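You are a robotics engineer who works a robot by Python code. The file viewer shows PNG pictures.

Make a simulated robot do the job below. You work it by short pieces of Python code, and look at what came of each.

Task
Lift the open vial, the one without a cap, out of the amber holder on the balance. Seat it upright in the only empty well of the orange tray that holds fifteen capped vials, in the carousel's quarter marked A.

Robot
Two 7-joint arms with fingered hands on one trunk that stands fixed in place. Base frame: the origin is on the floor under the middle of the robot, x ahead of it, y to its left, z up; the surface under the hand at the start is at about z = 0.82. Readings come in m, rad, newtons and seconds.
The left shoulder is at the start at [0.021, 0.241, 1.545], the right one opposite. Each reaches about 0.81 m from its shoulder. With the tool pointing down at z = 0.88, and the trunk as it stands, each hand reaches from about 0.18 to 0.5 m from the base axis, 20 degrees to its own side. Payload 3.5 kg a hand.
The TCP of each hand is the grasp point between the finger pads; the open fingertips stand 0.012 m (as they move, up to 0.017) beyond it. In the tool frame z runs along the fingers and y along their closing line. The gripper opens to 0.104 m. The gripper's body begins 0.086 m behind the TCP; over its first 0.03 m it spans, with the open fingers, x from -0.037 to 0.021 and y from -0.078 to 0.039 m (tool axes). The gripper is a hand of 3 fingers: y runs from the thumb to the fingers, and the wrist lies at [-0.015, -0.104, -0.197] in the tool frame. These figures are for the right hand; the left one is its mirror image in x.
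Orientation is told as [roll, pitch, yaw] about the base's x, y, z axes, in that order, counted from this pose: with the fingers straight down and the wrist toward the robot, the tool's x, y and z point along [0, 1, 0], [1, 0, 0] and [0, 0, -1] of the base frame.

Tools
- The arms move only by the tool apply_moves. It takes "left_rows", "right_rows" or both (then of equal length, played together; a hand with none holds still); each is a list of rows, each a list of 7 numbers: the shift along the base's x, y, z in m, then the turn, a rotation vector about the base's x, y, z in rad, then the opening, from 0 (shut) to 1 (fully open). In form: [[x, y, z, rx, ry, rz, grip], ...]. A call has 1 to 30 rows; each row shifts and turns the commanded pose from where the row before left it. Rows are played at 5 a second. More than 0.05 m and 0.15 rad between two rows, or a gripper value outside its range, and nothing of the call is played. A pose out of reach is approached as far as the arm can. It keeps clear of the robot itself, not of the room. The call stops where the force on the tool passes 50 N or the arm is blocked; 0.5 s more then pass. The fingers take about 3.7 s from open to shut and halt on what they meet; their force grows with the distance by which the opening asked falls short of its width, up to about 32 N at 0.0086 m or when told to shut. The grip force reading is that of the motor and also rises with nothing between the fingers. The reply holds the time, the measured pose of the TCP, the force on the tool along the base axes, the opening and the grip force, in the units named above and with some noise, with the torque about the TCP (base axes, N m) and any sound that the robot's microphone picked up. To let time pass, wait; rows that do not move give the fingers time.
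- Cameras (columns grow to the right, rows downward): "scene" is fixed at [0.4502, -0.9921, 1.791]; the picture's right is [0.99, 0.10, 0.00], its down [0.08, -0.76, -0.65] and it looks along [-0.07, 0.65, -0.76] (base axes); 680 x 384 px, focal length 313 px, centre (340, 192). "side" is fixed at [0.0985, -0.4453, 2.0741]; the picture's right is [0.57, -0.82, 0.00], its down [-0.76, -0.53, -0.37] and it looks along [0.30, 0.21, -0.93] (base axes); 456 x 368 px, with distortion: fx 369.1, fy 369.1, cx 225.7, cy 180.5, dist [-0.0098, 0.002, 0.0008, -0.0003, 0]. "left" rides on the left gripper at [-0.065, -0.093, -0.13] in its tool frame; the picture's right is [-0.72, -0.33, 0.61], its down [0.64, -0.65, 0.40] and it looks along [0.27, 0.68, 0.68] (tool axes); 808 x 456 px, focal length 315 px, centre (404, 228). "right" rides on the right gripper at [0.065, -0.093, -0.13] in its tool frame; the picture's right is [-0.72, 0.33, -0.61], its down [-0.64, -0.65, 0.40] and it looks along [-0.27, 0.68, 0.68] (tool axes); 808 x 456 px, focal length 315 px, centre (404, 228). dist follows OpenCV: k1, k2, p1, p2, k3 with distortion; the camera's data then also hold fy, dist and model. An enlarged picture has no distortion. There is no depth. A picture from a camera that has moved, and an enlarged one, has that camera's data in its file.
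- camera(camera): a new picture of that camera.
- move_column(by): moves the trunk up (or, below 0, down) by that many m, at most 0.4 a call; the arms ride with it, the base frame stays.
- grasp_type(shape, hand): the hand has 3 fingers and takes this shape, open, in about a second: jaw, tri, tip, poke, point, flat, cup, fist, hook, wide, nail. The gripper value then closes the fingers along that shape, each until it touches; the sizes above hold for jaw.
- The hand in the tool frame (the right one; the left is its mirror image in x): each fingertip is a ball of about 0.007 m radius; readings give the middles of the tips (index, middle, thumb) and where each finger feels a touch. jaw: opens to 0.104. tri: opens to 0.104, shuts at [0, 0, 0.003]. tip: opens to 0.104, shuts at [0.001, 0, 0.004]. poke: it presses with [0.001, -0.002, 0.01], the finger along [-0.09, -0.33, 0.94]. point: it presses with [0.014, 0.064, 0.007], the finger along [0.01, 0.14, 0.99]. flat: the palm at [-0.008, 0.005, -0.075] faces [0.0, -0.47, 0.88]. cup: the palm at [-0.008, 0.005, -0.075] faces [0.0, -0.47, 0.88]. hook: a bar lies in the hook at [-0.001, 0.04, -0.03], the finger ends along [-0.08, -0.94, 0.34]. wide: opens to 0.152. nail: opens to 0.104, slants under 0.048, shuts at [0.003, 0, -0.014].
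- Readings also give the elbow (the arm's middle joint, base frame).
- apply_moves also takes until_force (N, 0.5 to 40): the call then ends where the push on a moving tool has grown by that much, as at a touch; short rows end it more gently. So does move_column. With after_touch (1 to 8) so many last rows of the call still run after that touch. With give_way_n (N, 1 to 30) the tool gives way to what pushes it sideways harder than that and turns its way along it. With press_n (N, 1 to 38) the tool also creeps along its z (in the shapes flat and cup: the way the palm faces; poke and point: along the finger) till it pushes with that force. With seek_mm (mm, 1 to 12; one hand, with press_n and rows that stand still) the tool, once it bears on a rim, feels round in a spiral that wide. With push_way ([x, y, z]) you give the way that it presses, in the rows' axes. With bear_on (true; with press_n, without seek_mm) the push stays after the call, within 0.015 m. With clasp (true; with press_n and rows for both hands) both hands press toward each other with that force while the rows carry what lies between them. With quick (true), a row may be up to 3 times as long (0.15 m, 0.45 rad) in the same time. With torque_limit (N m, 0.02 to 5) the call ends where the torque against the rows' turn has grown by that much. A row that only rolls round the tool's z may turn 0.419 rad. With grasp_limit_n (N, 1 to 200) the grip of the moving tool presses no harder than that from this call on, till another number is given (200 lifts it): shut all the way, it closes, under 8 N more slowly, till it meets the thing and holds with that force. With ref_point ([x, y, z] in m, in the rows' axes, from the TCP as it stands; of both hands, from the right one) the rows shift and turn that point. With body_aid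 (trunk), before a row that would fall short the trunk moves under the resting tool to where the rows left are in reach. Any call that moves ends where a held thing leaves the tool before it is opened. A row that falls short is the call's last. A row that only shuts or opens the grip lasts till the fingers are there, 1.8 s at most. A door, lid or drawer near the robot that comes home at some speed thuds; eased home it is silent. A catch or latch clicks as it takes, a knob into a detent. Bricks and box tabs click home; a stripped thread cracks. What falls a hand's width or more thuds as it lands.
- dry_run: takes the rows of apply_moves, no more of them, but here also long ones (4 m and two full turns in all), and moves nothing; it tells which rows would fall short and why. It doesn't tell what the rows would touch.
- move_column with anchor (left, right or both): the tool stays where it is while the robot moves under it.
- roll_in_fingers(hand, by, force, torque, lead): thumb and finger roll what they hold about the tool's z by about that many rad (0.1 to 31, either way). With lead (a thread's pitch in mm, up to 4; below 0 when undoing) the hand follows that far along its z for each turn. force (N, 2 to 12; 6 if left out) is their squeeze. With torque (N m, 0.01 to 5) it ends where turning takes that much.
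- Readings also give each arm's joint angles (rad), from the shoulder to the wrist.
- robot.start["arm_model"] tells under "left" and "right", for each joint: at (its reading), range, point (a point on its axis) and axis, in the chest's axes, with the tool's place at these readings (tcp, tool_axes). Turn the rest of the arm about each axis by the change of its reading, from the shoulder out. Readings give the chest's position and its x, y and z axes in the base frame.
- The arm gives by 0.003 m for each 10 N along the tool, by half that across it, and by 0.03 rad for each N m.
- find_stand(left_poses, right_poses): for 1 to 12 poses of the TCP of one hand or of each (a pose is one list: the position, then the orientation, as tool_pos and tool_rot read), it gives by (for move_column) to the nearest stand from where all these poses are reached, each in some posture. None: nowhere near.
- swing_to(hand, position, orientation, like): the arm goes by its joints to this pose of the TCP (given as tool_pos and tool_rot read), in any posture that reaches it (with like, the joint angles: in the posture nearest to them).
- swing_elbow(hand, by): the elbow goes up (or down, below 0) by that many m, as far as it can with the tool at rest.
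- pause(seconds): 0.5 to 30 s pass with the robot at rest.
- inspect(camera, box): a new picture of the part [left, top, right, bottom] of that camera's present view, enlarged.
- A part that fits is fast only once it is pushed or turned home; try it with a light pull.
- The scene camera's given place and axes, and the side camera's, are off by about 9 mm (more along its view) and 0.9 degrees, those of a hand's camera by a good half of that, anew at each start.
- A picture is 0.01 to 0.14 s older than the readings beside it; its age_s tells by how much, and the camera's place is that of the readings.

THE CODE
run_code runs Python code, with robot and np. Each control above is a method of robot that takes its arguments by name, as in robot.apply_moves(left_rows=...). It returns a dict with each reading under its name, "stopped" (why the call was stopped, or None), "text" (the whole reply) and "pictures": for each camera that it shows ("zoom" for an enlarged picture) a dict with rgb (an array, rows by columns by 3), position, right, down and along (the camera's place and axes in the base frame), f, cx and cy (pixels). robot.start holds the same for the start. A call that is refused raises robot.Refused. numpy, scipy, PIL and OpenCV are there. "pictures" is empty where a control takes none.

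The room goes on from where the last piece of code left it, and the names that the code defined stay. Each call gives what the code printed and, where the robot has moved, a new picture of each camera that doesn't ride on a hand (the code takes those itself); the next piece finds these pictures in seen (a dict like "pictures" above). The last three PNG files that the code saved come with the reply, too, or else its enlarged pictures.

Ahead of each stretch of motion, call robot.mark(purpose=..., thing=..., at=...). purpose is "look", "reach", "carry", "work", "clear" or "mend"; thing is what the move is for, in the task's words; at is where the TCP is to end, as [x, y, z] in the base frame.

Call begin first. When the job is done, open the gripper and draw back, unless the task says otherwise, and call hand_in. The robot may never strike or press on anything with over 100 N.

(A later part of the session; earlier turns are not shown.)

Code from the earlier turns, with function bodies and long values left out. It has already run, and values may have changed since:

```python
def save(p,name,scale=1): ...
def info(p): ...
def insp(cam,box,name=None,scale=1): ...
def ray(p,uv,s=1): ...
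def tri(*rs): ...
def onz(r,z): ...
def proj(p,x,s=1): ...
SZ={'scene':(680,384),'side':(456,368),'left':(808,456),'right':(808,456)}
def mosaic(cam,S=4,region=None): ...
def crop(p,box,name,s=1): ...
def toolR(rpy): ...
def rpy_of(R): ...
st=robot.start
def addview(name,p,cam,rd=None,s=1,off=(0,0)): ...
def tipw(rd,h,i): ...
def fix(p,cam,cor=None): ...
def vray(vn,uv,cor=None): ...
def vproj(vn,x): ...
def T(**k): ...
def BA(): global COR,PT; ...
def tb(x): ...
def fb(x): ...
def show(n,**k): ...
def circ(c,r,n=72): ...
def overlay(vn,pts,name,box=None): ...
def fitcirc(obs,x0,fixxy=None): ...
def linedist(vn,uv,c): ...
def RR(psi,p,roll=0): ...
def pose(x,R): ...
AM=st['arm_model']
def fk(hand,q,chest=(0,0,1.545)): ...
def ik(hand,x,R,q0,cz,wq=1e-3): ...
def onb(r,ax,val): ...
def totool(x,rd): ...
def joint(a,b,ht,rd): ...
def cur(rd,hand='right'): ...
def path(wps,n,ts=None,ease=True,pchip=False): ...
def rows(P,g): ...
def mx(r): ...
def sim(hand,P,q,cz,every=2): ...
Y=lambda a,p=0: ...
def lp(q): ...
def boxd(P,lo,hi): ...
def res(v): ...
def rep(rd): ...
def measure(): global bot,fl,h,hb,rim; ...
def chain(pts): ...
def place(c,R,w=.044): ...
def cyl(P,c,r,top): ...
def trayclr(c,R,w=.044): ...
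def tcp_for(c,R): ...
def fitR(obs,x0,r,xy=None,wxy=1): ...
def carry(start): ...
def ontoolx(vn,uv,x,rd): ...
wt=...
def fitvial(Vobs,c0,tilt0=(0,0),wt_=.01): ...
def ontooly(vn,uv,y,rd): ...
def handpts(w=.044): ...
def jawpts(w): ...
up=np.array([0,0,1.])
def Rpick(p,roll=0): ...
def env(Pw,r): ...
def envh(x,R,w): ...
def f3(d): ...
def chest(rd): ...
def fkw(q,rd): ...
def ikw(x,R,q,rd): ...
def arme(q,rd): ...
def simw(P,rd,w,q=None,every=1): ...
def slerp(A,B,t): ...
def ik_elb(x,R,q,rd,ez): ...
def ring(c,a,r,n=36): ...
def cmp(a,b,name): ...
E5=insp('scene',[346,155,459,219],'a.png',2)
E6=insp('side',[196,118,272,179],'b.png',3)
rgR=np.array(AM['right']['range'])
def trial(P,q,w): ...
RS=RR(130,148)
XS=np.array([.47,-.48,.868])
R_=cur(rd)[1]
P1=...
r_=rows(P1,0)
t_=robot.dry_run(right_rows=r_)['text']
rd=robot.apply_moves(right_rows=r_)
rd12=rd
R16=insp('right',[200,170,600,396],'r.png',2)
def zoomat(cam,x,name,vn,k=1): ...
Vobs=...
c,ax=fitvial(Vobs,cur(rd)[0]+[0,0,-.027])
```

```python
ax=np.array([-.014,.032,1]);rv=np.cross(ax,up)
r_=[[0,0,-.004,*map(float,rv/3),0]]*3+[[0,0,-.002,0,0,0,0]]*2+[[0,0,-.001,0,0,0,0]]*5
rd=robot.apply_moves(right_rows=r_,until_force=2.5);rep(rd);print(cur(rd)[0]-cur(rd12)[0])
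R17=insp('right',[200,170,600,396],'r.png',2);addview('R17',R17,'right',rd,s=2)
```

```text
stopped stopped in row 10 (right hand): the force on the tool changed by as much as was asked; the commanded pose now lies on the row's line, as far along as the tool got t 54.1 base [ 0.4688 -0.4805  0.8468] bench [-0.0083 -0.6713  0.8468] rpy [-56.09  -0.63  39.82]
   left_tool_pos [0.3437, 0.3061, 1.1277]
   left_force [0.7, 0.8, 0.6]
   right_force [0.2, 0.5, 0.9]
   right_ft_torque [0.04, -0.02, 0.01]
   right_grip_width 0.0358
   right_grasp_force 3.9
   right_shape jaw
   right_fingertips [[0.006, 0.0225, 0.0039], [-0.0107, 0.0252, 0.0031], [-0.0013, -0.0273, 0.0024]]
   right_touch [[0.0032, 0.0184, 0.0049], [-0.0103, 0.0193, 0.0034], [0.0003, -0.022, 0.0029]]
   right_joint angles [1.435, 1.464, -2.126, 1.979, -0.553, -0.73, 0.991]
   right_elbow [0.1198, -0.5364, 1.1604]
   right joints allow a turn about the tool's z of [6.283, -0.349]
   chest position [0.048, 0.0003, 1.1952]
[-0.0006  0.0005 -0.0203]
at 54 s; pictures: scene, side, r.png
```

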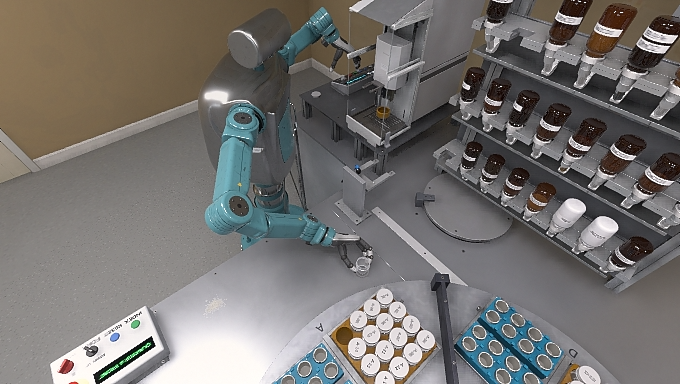

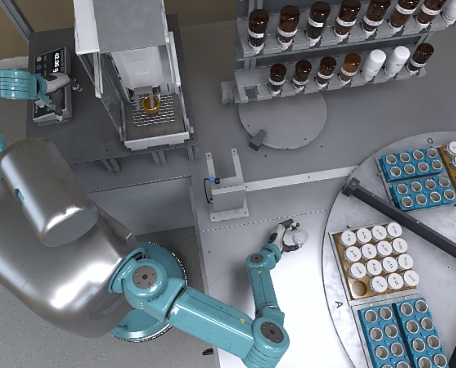

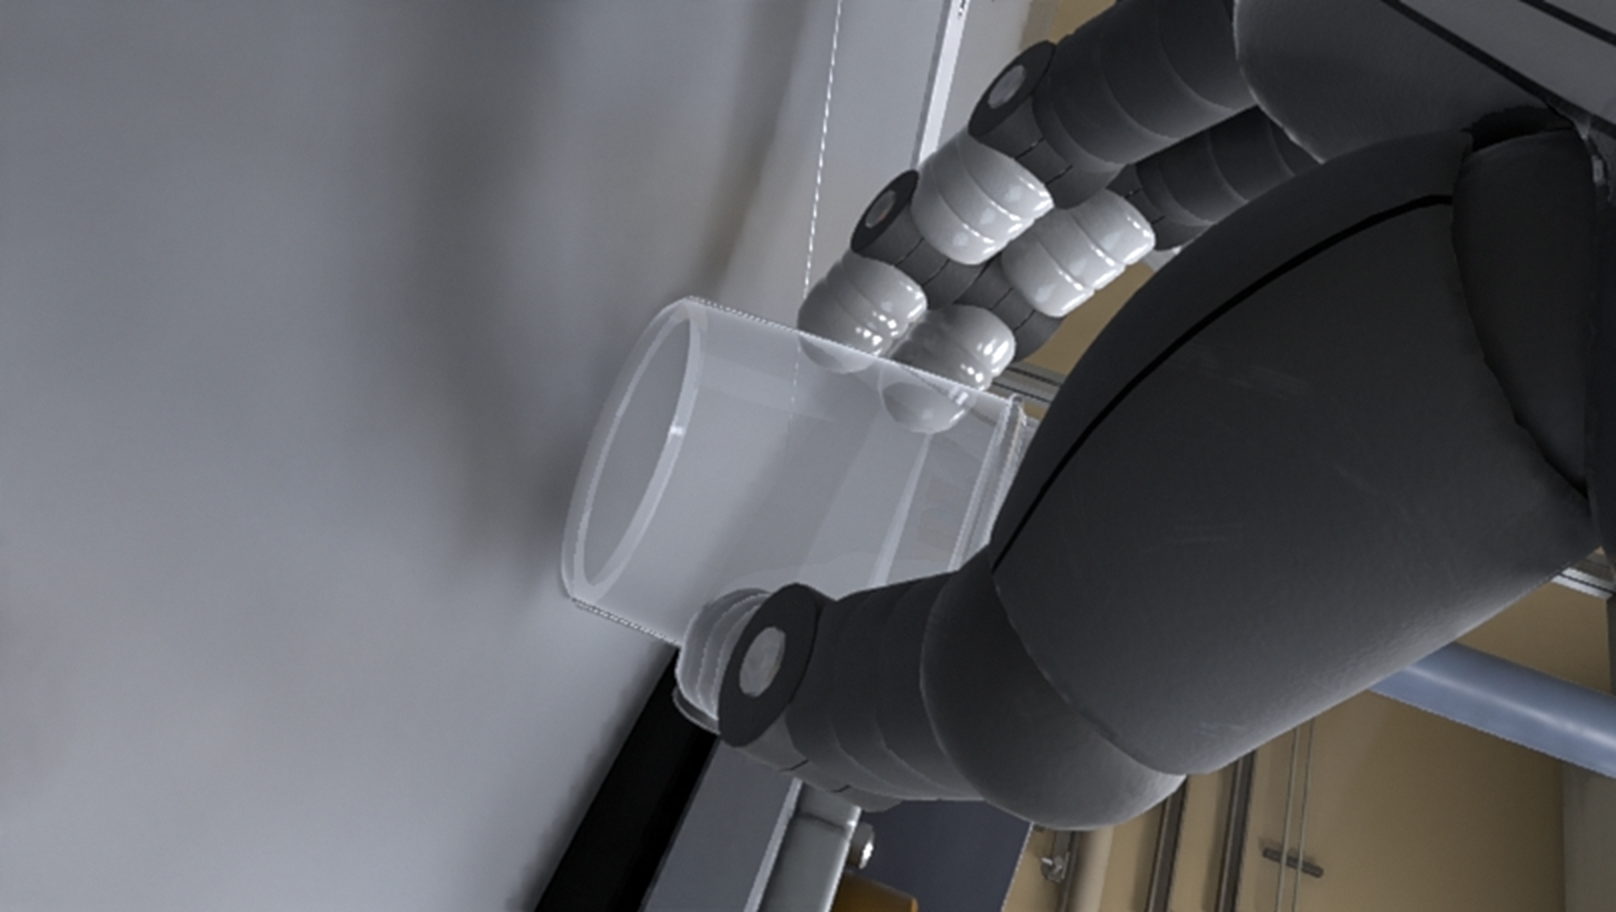

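```python
rd=robot.apply_moves(right_rows=[[0,0,0,0,0,0,.72]]);rep(rd)
zoomat('scene',cur(rd)[0],'a.png','G3');zoomat('side',cur(rd)[0],'b.png','G4');
def jawpts(w):
    e=w/2+.007;d=e-.024
    return np.vstack([chain([(.006,e-.001,.004,.007),(.006,.033+.7*d,-.012,.008),(.007,.039+.2*d,-.036,.009),(.010,.032,-.077,.011)]),
     chain([(0,-e-.002,.003,.0078),(-.001,-.035-.7*d,-.019,.009),(0,-.040-.4*d,-.05,.012),(0,-.04,-.1,.018)]),
     chain([(-.011,e+.001,.004,.007),(-.012,.040+.7*d,-.008,.008),(-.013,.050+.3*d,-.035,.009),(-.016,.034,-.077,.011)]),
     chain([(-.018,.024,-.092,.016),(-.022,-.03,-.13,.016)]),chain([(.006,.024,-.092,.016),(.004,-.04,-.13,.016)]),
     chain([(-.015,-.075,-.158,.04),(-.015,-.104,-.197,.042),(-.015,-.137,-.241,.058)]),
     chain([(.067,-.108,-.139,.022),(.05,-.095,-.15,.008),(.02,-.085,-.165,.008)])])
handpts=jawpts;G=np.array([-.001,-.0015,.0035])
for p in (42,48,54):
    for psi in (-1,-3,-5):
        cs=[trayclr([*wt[:2],z],RR(psi,p),w) for z in(.9005,.91,.92,.93) for w in(.038,.056)]
        print(p,psi,{k:round(float(min(c[k] for c in cs)),4) for k in cs[0]})
```

```text
stopped None t 55.5 base [ 0.4687 -0.4807  0.8464] bench [-0.0085 -0.6713  0.8464] rpy [-56.09  -0.52  39.82]
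   left_tool_pos [0.3438, 0.306, 1.1278]
   left_force [0.0, -0.4, 0.3]
   right_force [0.7, -0.6, -0.2]
   right_mean force [0.14, 0.07, 0.25]
   right_ft_torque [0.02, 0.02, 0.0]
   right_grip_width 0.0766
   right_grasp_force 0.2
   right_shape jaw
   right_fingertips [[0.0063, 0.044, 0.004], [-0.0107, 0.0448, 0.0036], [-0.0007, -0.0463, 0.0029]]
   right_joint angles [1.433, 1.464, -2.126, 1.979, -0.555, -0.73, 0.991]
   right_elbow [0.1198, -0.5364, 1.1604]
   right joints allow a turn about the tool's z of [6.283, -0.349]
   chest position [0.048, 0.0002, 1.1952]
42 -1 {'nb': 0.001, 'blue': 0.0014, 'cru': -0.0002, 'tray': 0.0013}
42 -3 {'nb': 0.0022, 'blue': 0.0011, 'cru': -0.0011, 'tray': 0.0013}
42 -5 {'nb': 0.001, 'blue': 0.0007, 'cru': -0.0017, 'tray': 0.0013}
48 -1 {'nb': 0.0005, 'blue': 0.0036, 'cru': 0.0035, 'tray': 0.0021}
48 -3 {'nb': 0.0017, 'blue': 0.0032, 'cru': 0.0025, 'tray': 0.0021}
48 -5 {'nb': 0.0009, 'blue': 0.0028, 'cru': 0.0016, 'tray': 0.0021}
54 -1 {'nb': 0.0001, 'blue': 0.0056, 'cru': 0.0069, 'tray': 0.0028}
54 -3 {'nb': 0.0013, 'blue': 0.005, 'cru': 0.0059, 'tray': 0.0028}
54 -5 {'nb': 0.0008, 'blue': 0.0045, 'cru': 0.0049, 'tray': 0.0028}
at 56 s; pictures: scene, side, a.png, b.png
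```

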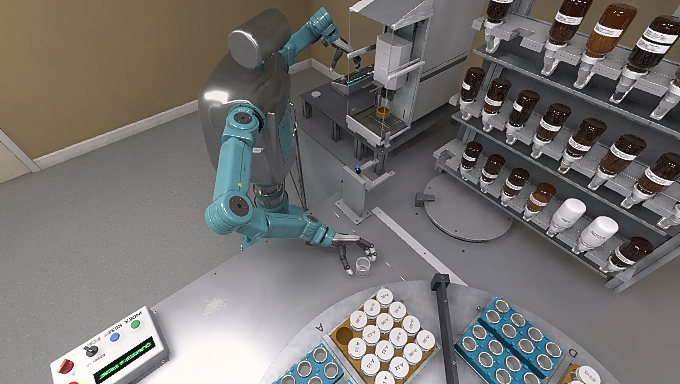

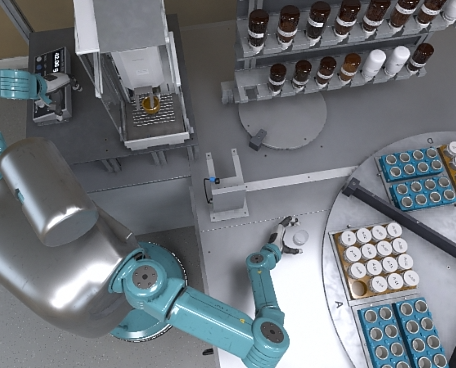

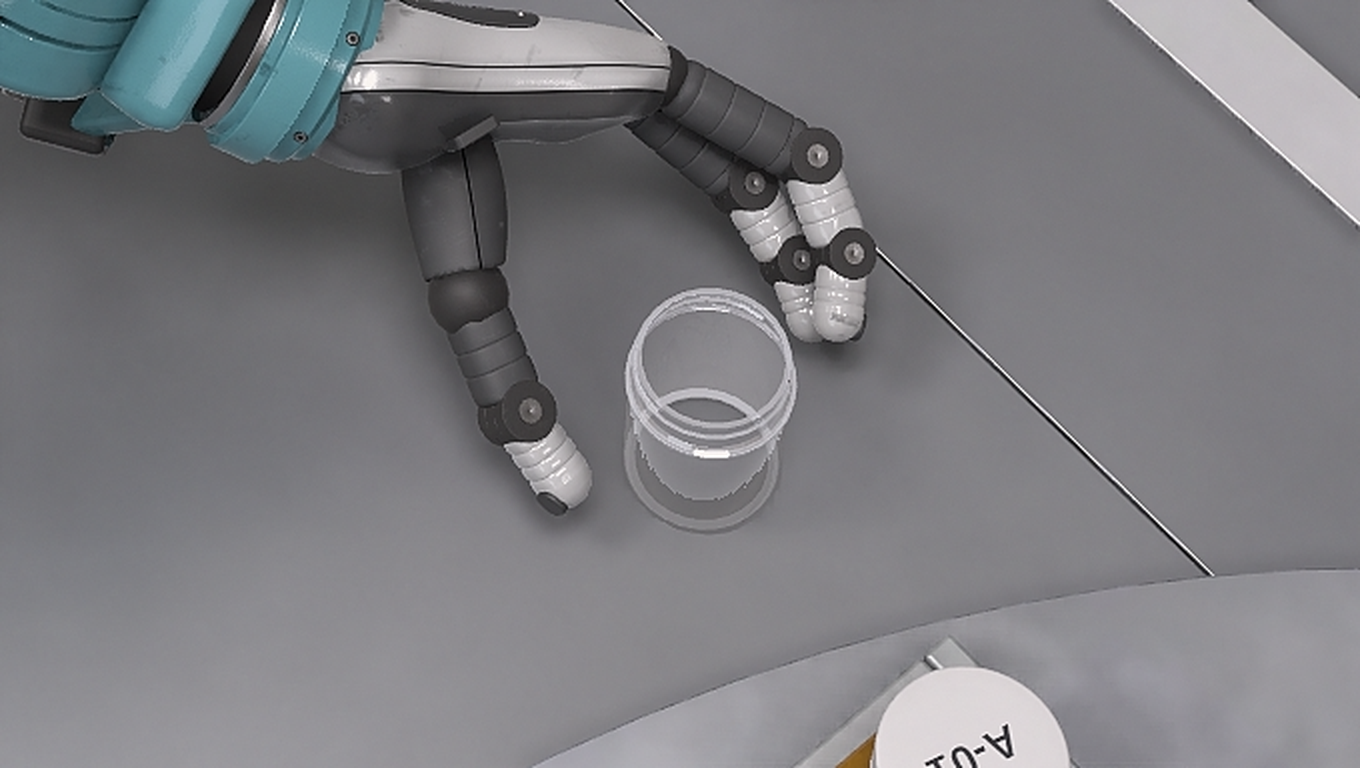

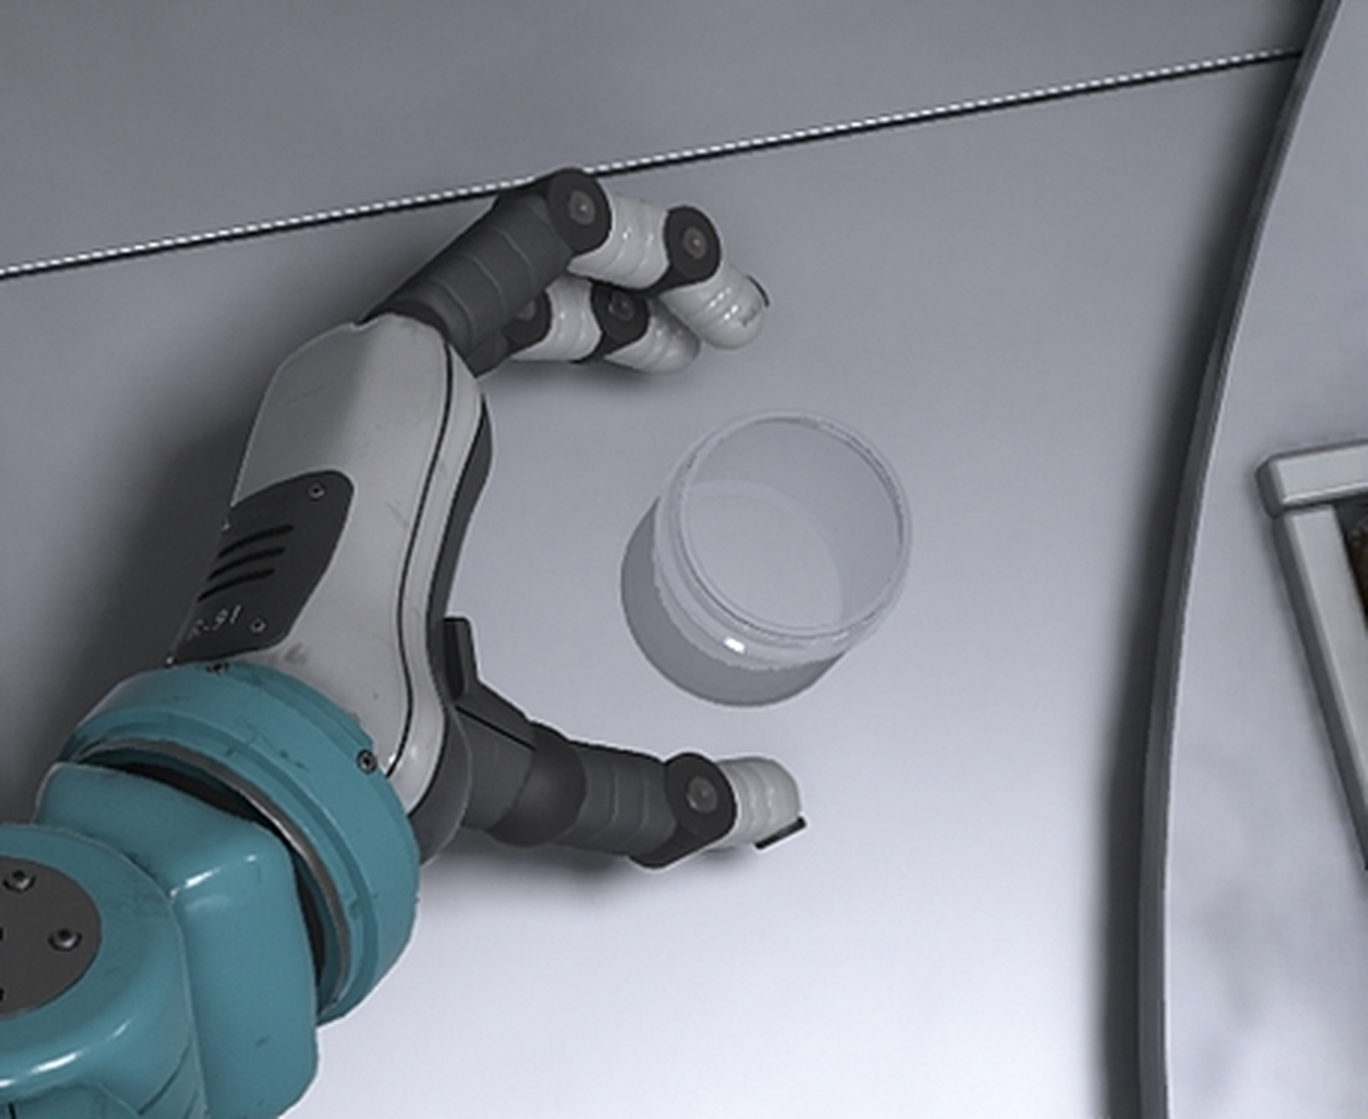

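```python
r1=T(G3=(710,358),G4=(789,522));b1=T(G3=(701,461),G4=(741,592));print(r1,b1)
Vobs=dict(rim={'G3':[(632,356),(655,308),(709,288),(766,310),(789,360),(765,409),(711,429),(654,406)],'G4':[(672,515),(708,435),(785,408),(870,445),(905,530),(872,605),(795,636),(708,600)]},
 bot={'G3':[(624,461),(647,513),(702,534),(757,512),(779,461),(700,388)],'G4':[(621,582),(640,528),(660,675),(750,707),(820,678)]})
c,ax=fitvial(Vobs,b1[0],wt_=1)
S=c.copy();S[2]=.8215
R2G=RR(30,53);X2=tcp_for(S+[0,0,.041],R2G)
P2=path([cur(rd),(tcp_for(S+[0,0,.040],RR(82,100)),RR(82,100)),(X2+[0,0,.001],R2G)],26,ts=[0,.5,1])
r_=rows(P2,[.72]*22+[.68,.64,.6,.58]);print(mx(r_));q=trial(P2,np.array(rd['right_joint angles']),.075)
H=jawpts(.075);print('vial clr',min((cyl(x+H[:,:3]@R.T,S[:2],.0235,.882)-H[:,3]).min() for x,R in P2))
RT=RR(-3,53)
P3=path([(X2,R2G),(X2+[-.01,-.03,.06],slerp(R2G,RT,.15)),(np.array([.42,-.63,.975]),slerp(R2G,RT,.7)),(tcp_for([*wt[:2],.972],RT),RT)],20,pchip=True)
q=trial(P3+[(tcp_for([*wt[:2],.9],RT),RT)],q,.04)
print(robot.dry_run(right_rows=r_)['text'])
```

```text
(array([ 0.4745, -0.4901,  0.8804]), [0.0004, 0.0004]) (array([ 0.4752, -0.4918,  0.8239]), [0.0004, 0.0004])
foot [ 0.4747 -0.4904  0.8211] [-0.0111 -0.6824  0.8211] axis [-0.0001  0.0001  1.    ] 0.001
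(np.float64(0.0021), np.float64(0.114))
   err 0.0 margin [1.28 1.   0.44 0.51 2.07 1.22 0.43] min|q6| 0.62 step 0.17 q [ 1.38  1.57 -1.88  1.94  0.15 -0.66  2.57] elb [ 0.09 -0.54  1.18] {'table': 0.011, 'car': 0.012, 'car2': 0.037}
vial clr 0.013219149914198614
   err 0.0 margin [1.51 0.7  0.68 0.48 2.11 1.17 0.42] min|q6| 0.66 step 0.28 q [ 1.32  1.65 -1.7   1.5   0.56 -0.66  2.44] elb [ 0.07 -0.54  1.19] {'table': 0.027, 'car': 0.022, 'car2': -0.038}
every row is in reach
right fingertips at the last pose, as now bent (base frame): [[0.504, -0.528, 0.869], [0.493, -0.535, 0.859], [0.454, -0.452, 0.866]]
at 56 s; pictures: scene, side
```

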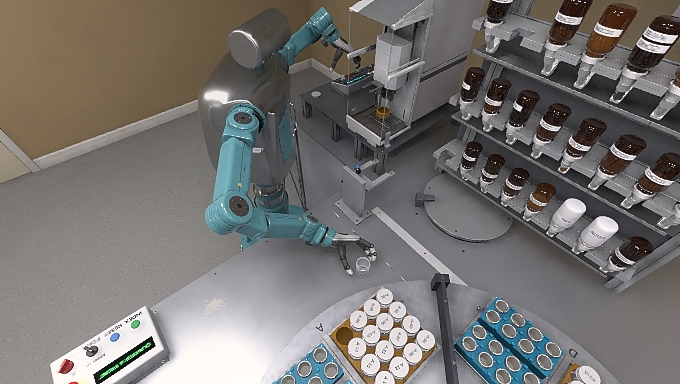

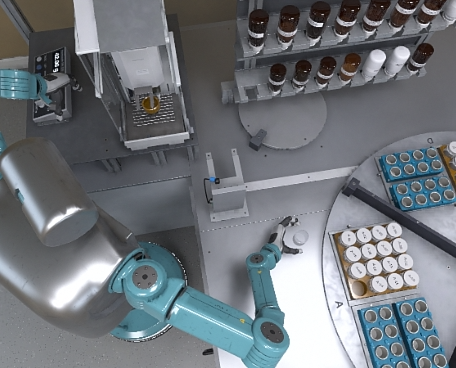

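```python
P2=path([cur(rd),(tcp_for(S+[0,0,.040],RR(82,100)),RR(82,100)),(X2,R2G)],28,ts=[0,.5,1],pchip=True)
r_=rows(P2,[.72]*24+[.69,.66,.63,.6]);print(mx(r_))
robot.mark(purpose='mend',thing='open vial',at=[float(a) for a in X2])
rd=robot.apply_moves(right_rows=r_);rep(rd);print('err',cur(rd)[0]-X2);rd13=rd
R18=insp('right',[200,200,600,426]);addview('R18',R18,'right',rd,s=2)
overlay('R18',[circ(S,.0221),circ(S+[0,0,.0595],.0212)],'r.png')
zoomat('scene',cur(rd)[0],'a.png','G5');zoomat('side',cur(rd)[0],'b.png','G6')
for vn,nm in(('G5','a.png'),('G6','b.png')): overlay(vn,[circ(S,.0221,24),circ(S+[0,0,.0595],.0212,24),np.array([tipw(rd,'right',i) for i in range(3)])],nm)
```

```text
(np.float64(0.002), np.float64(0.104))
stopped None t 61.6 base [ 0.475  -0.4923  0.8665] bench [-0.0122 -0.684   0.8665] rpy [ 37.07  -0.06 -59.99]
   left_tool_pos [0.3437, 0.306, 1.1278]
   left_force [0.2, 0.1, -0.7]
   right_force [-0.1, 0.1, -0.7]
   right_ft_torque [0.0, -0.04, -0.02]
   right_grip_width 0.0633
   right_grasp_force 0.1
   right_shape jaw
   right_fingertips [[0.0065, 0.0391, 0.0038], [-0.0112, 0.038, 0.0041], [-0.0001, -0.0378, 0.0028]]
   right_joint angles [1.412, 1.566, -1.911, 1.939, 0.141, -0.665, 2.574]
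   right_elbow [0.0945, -0.5428, 1.1781]
   right joints allow a turn about the tool's z of [2.793, -0.524]
   chest position [0.048, 0.0002, 1.1952]
err [0.0007 0.0001 0.0006]
at 62 s; pictures: scene, side, r.png, a.png, b.png
```

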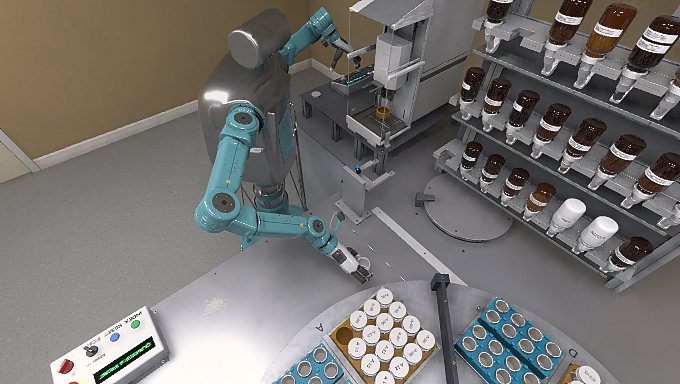

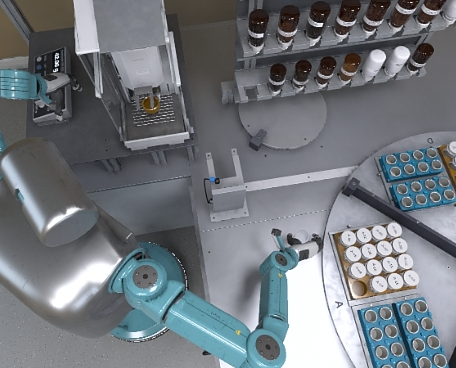

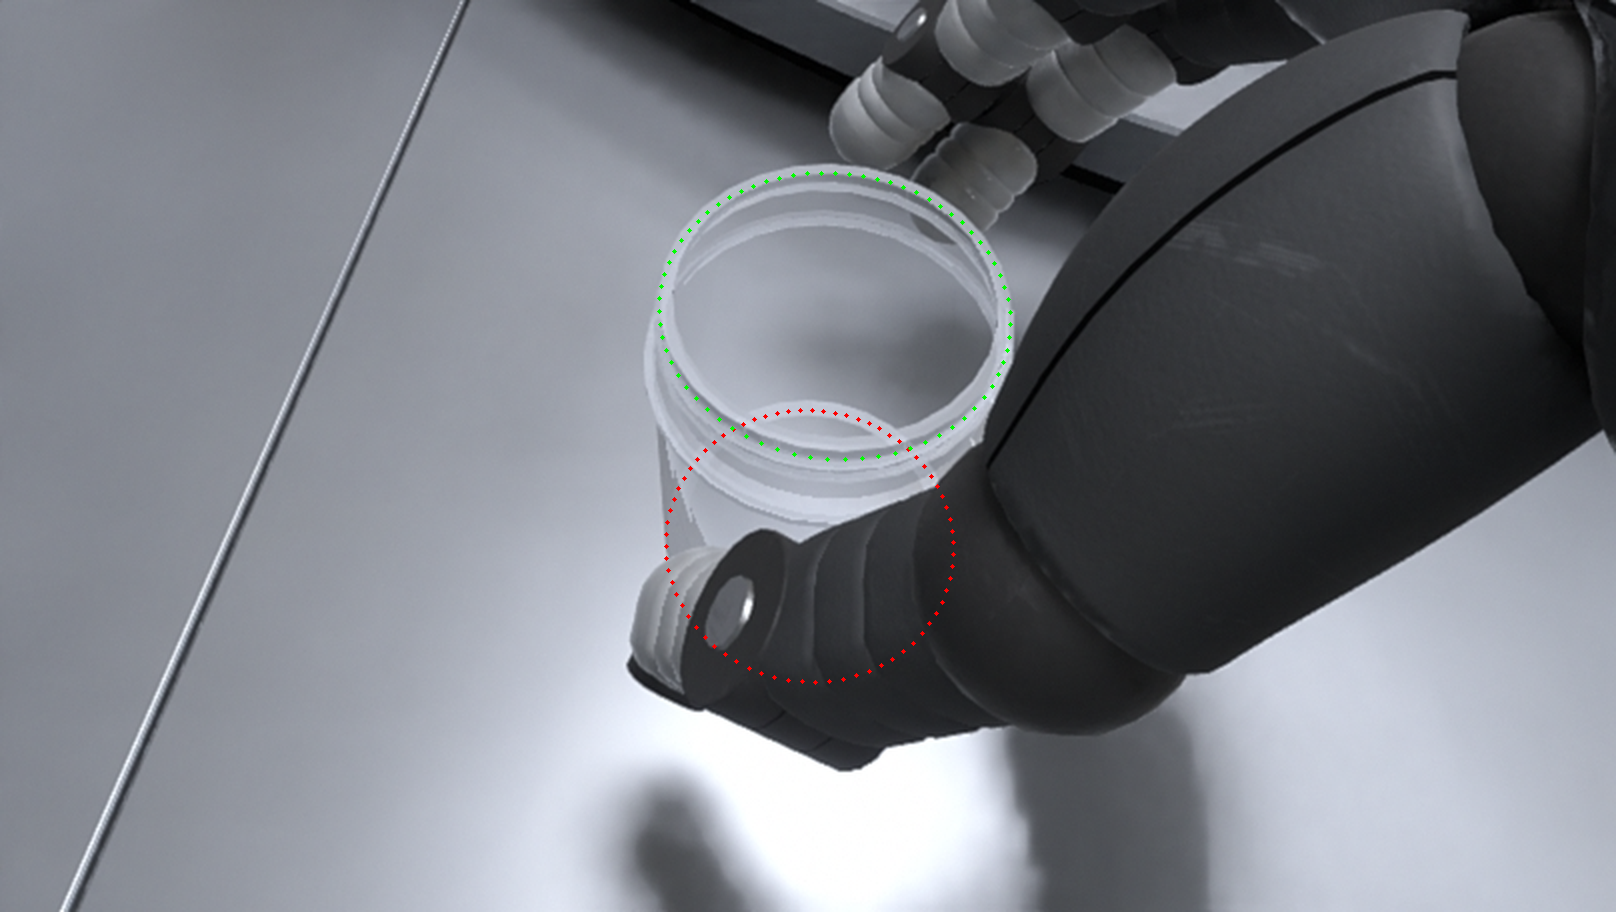

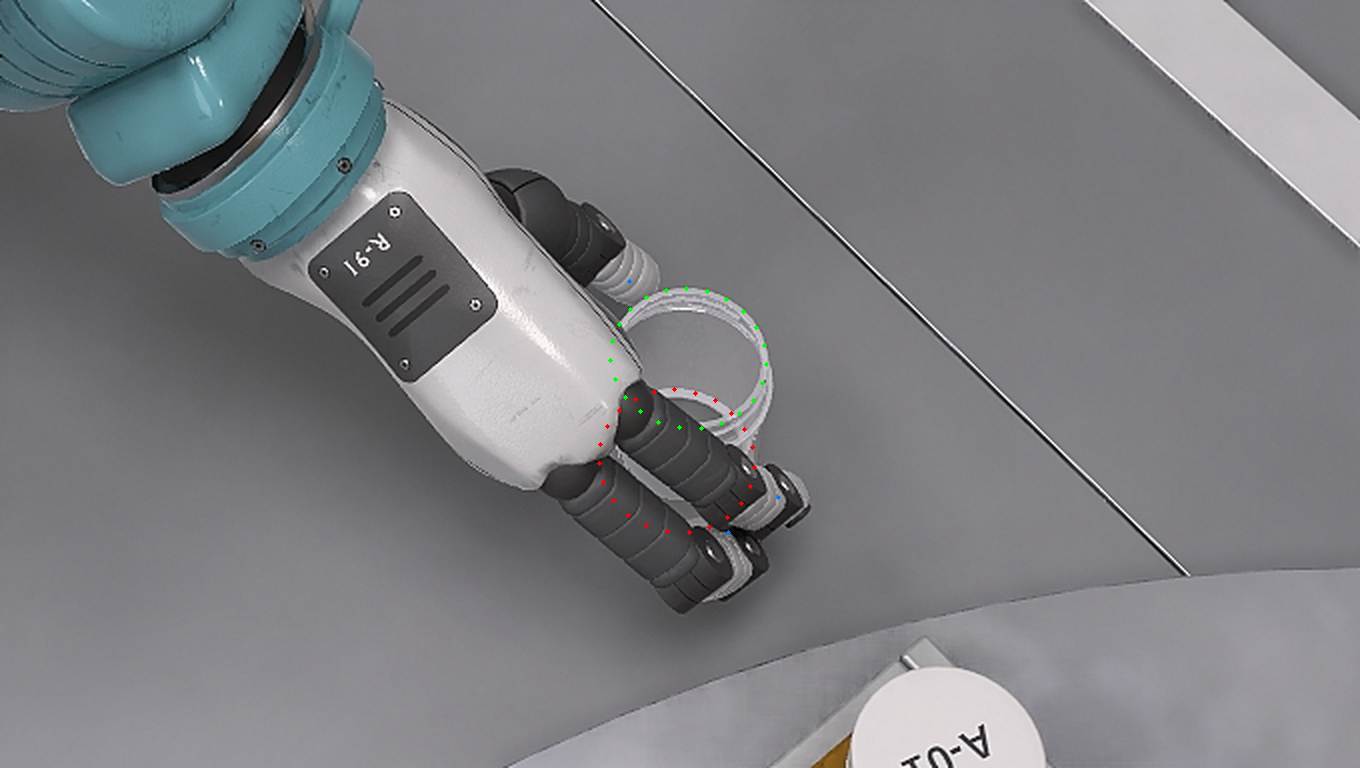

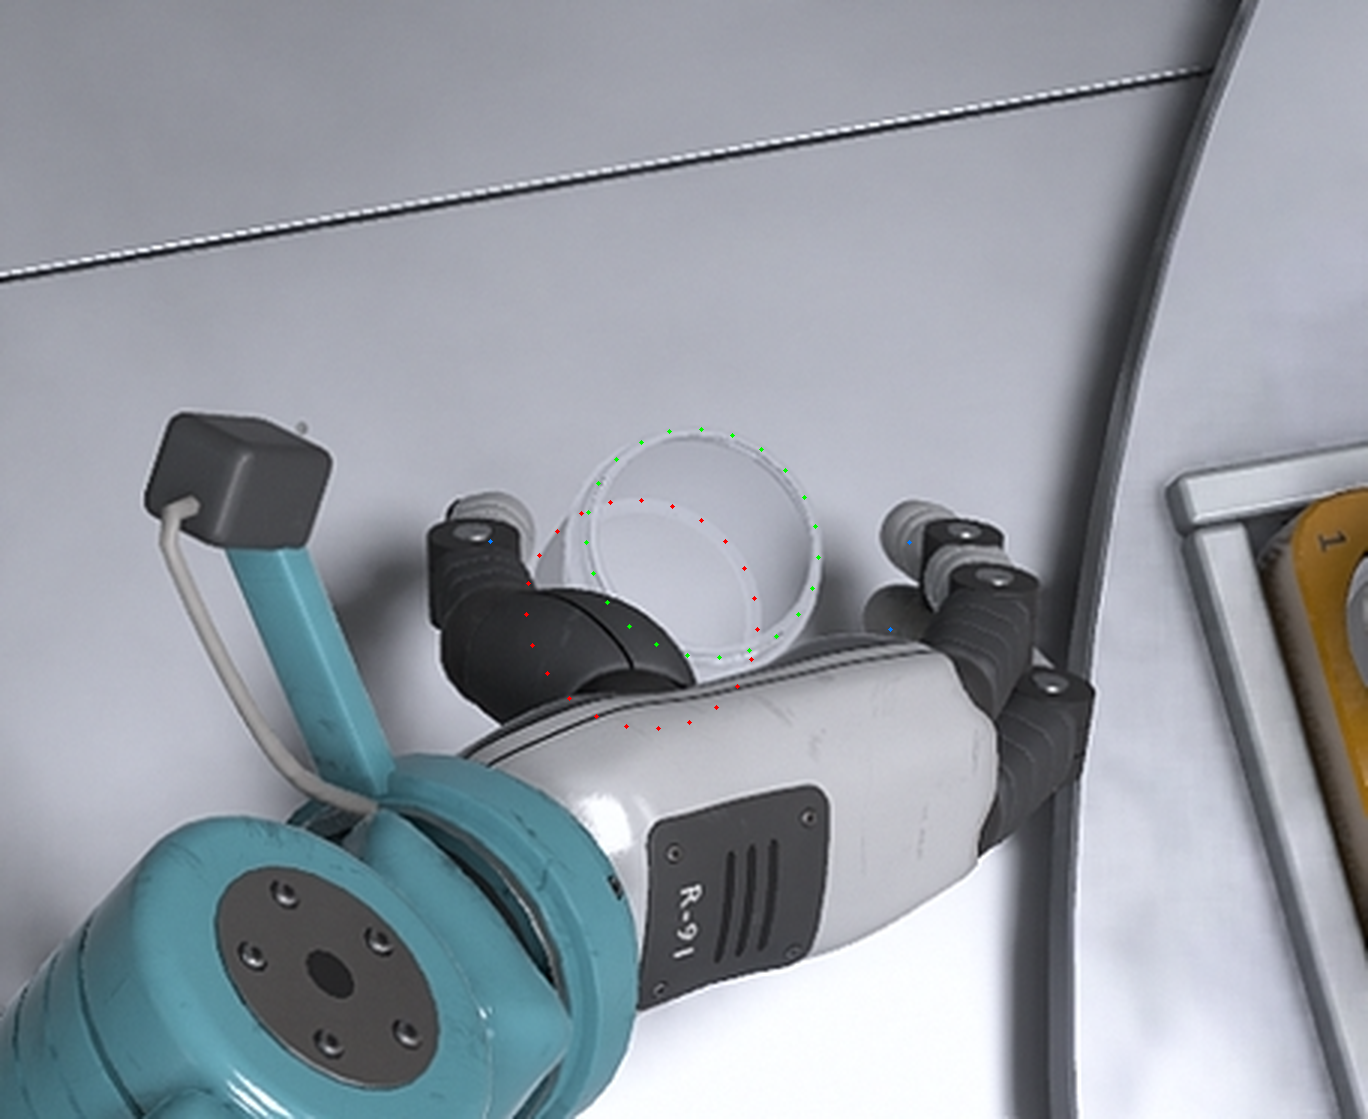

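```python
rd=robot.apply_moves(right_rows=[[-.0008,-.0005,-.0005,0,0,0,.5],[0,0,0,0,0,0,0]],grasp_limit_n=5);rep(rd);rd14=rd
R19=insp('right',[200,170,600,396]);addview('R19',R19,'right',rd,s=2)
if rd.get('right_touch') and all(t is not None for t in rd['right_touch']):
    robot.mark(purpose='carry',thing='open vial',at=[float(a) for a in tcp_for([*wt[:2],.9005],RT)])
    rd=robot.apply_moves(right_rows=[[0,0,0,0,0,0,0],[0,0,.003,0,0,0,0],[0,0,.007,0,0,0,0],[0,0,.01,0,0,0,0]]);rep(rd)
rd15=rd
R20=insp('right',[200,170,600,396],'r.png',2);addview('R20',R20,'right',rd,s=2)
cmp(R19,R20,'c.png');zoomat('side',cur(rd)[0],'b.png','G7');
```

```text
stopped None t 63.5 base [ 0.4745 -0.4928  0.8676] bench [-0.0129 -0.684   0.8676] rpy [ 36.84  -0.29 -59.93]
   left_tool_pos [0.3437, 0.306, 1.1277]
   left_force [0.0, 0.1, 0.4]
   right_force [-0.4, 0.0, 1.3]
   right_ft_torque [-0.01, 0.01, 0.0]
   right_grip_width 0.0346
   right_grasp_force 4.9
   right_shape jaw
   right_fingertips [[0.0063, 0.0214, 0.0047], [-0.0111, 0.0223, 0.0043], [-0.0003, -0.0293, 0.0033]]
   right_touch [[0.0054, 0.0178, 0.0027], [-0.0104, 0.0169, 0.0049], [-0.0005, -0.0244, 0.0019]]
   right_joint angles [1.412, 1.569, -1.911, 1.941, 0.141, -0.665, 2.574]
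   right_elbow [0.0919, -0.5407, 1.1756]
   right joints allow a turn about the tool's z of [2.793, -0.524]
   chest position [0.048, 0.0002, 1.1952]
stopped None t 64.7 base [ 0.474  -0.4898  0.8864] bench [-0.0112 -0.6815  0.8864] rpy [ 36.84  -0.29 -59.93]
   left_tool_pos [0.3437, 0.306, 1.1277]
   left_force [0.1, -0.7, -0.4]
   right_force [-0.2, 0.1, 0.2]
   right_ft_torque [-0.02, -0.01, 0.02]
   right_grip_width 0.0348
   right_grasp_force 5.0
   right_shape jaw
   right_fingertips [[0.0063, 0.0214, 0.0047], [-0.0111, 0.0223, 0.0043], [-0.0005, -0.0302, 0.0031]]
   right_touch [[0.0053, 0.0171, 0.0026], [-0.0097, 0.0175, 0.0054], [-0.0013, -0.0234, 0.0017]]
   right_joint angles [1.431, 1.609, -1.871, 1.99, 0.225, -0.686, 2.48]
   right_elbow [0.0805, -0.5425, 1.1805]
   right joints allow a turn about the tool's z of [2.793, -0.524]
   chest position [0.048, 0.0002, 1.1952]
at 65 s; pictures: scene, side, r.png, c.png, b.png
```

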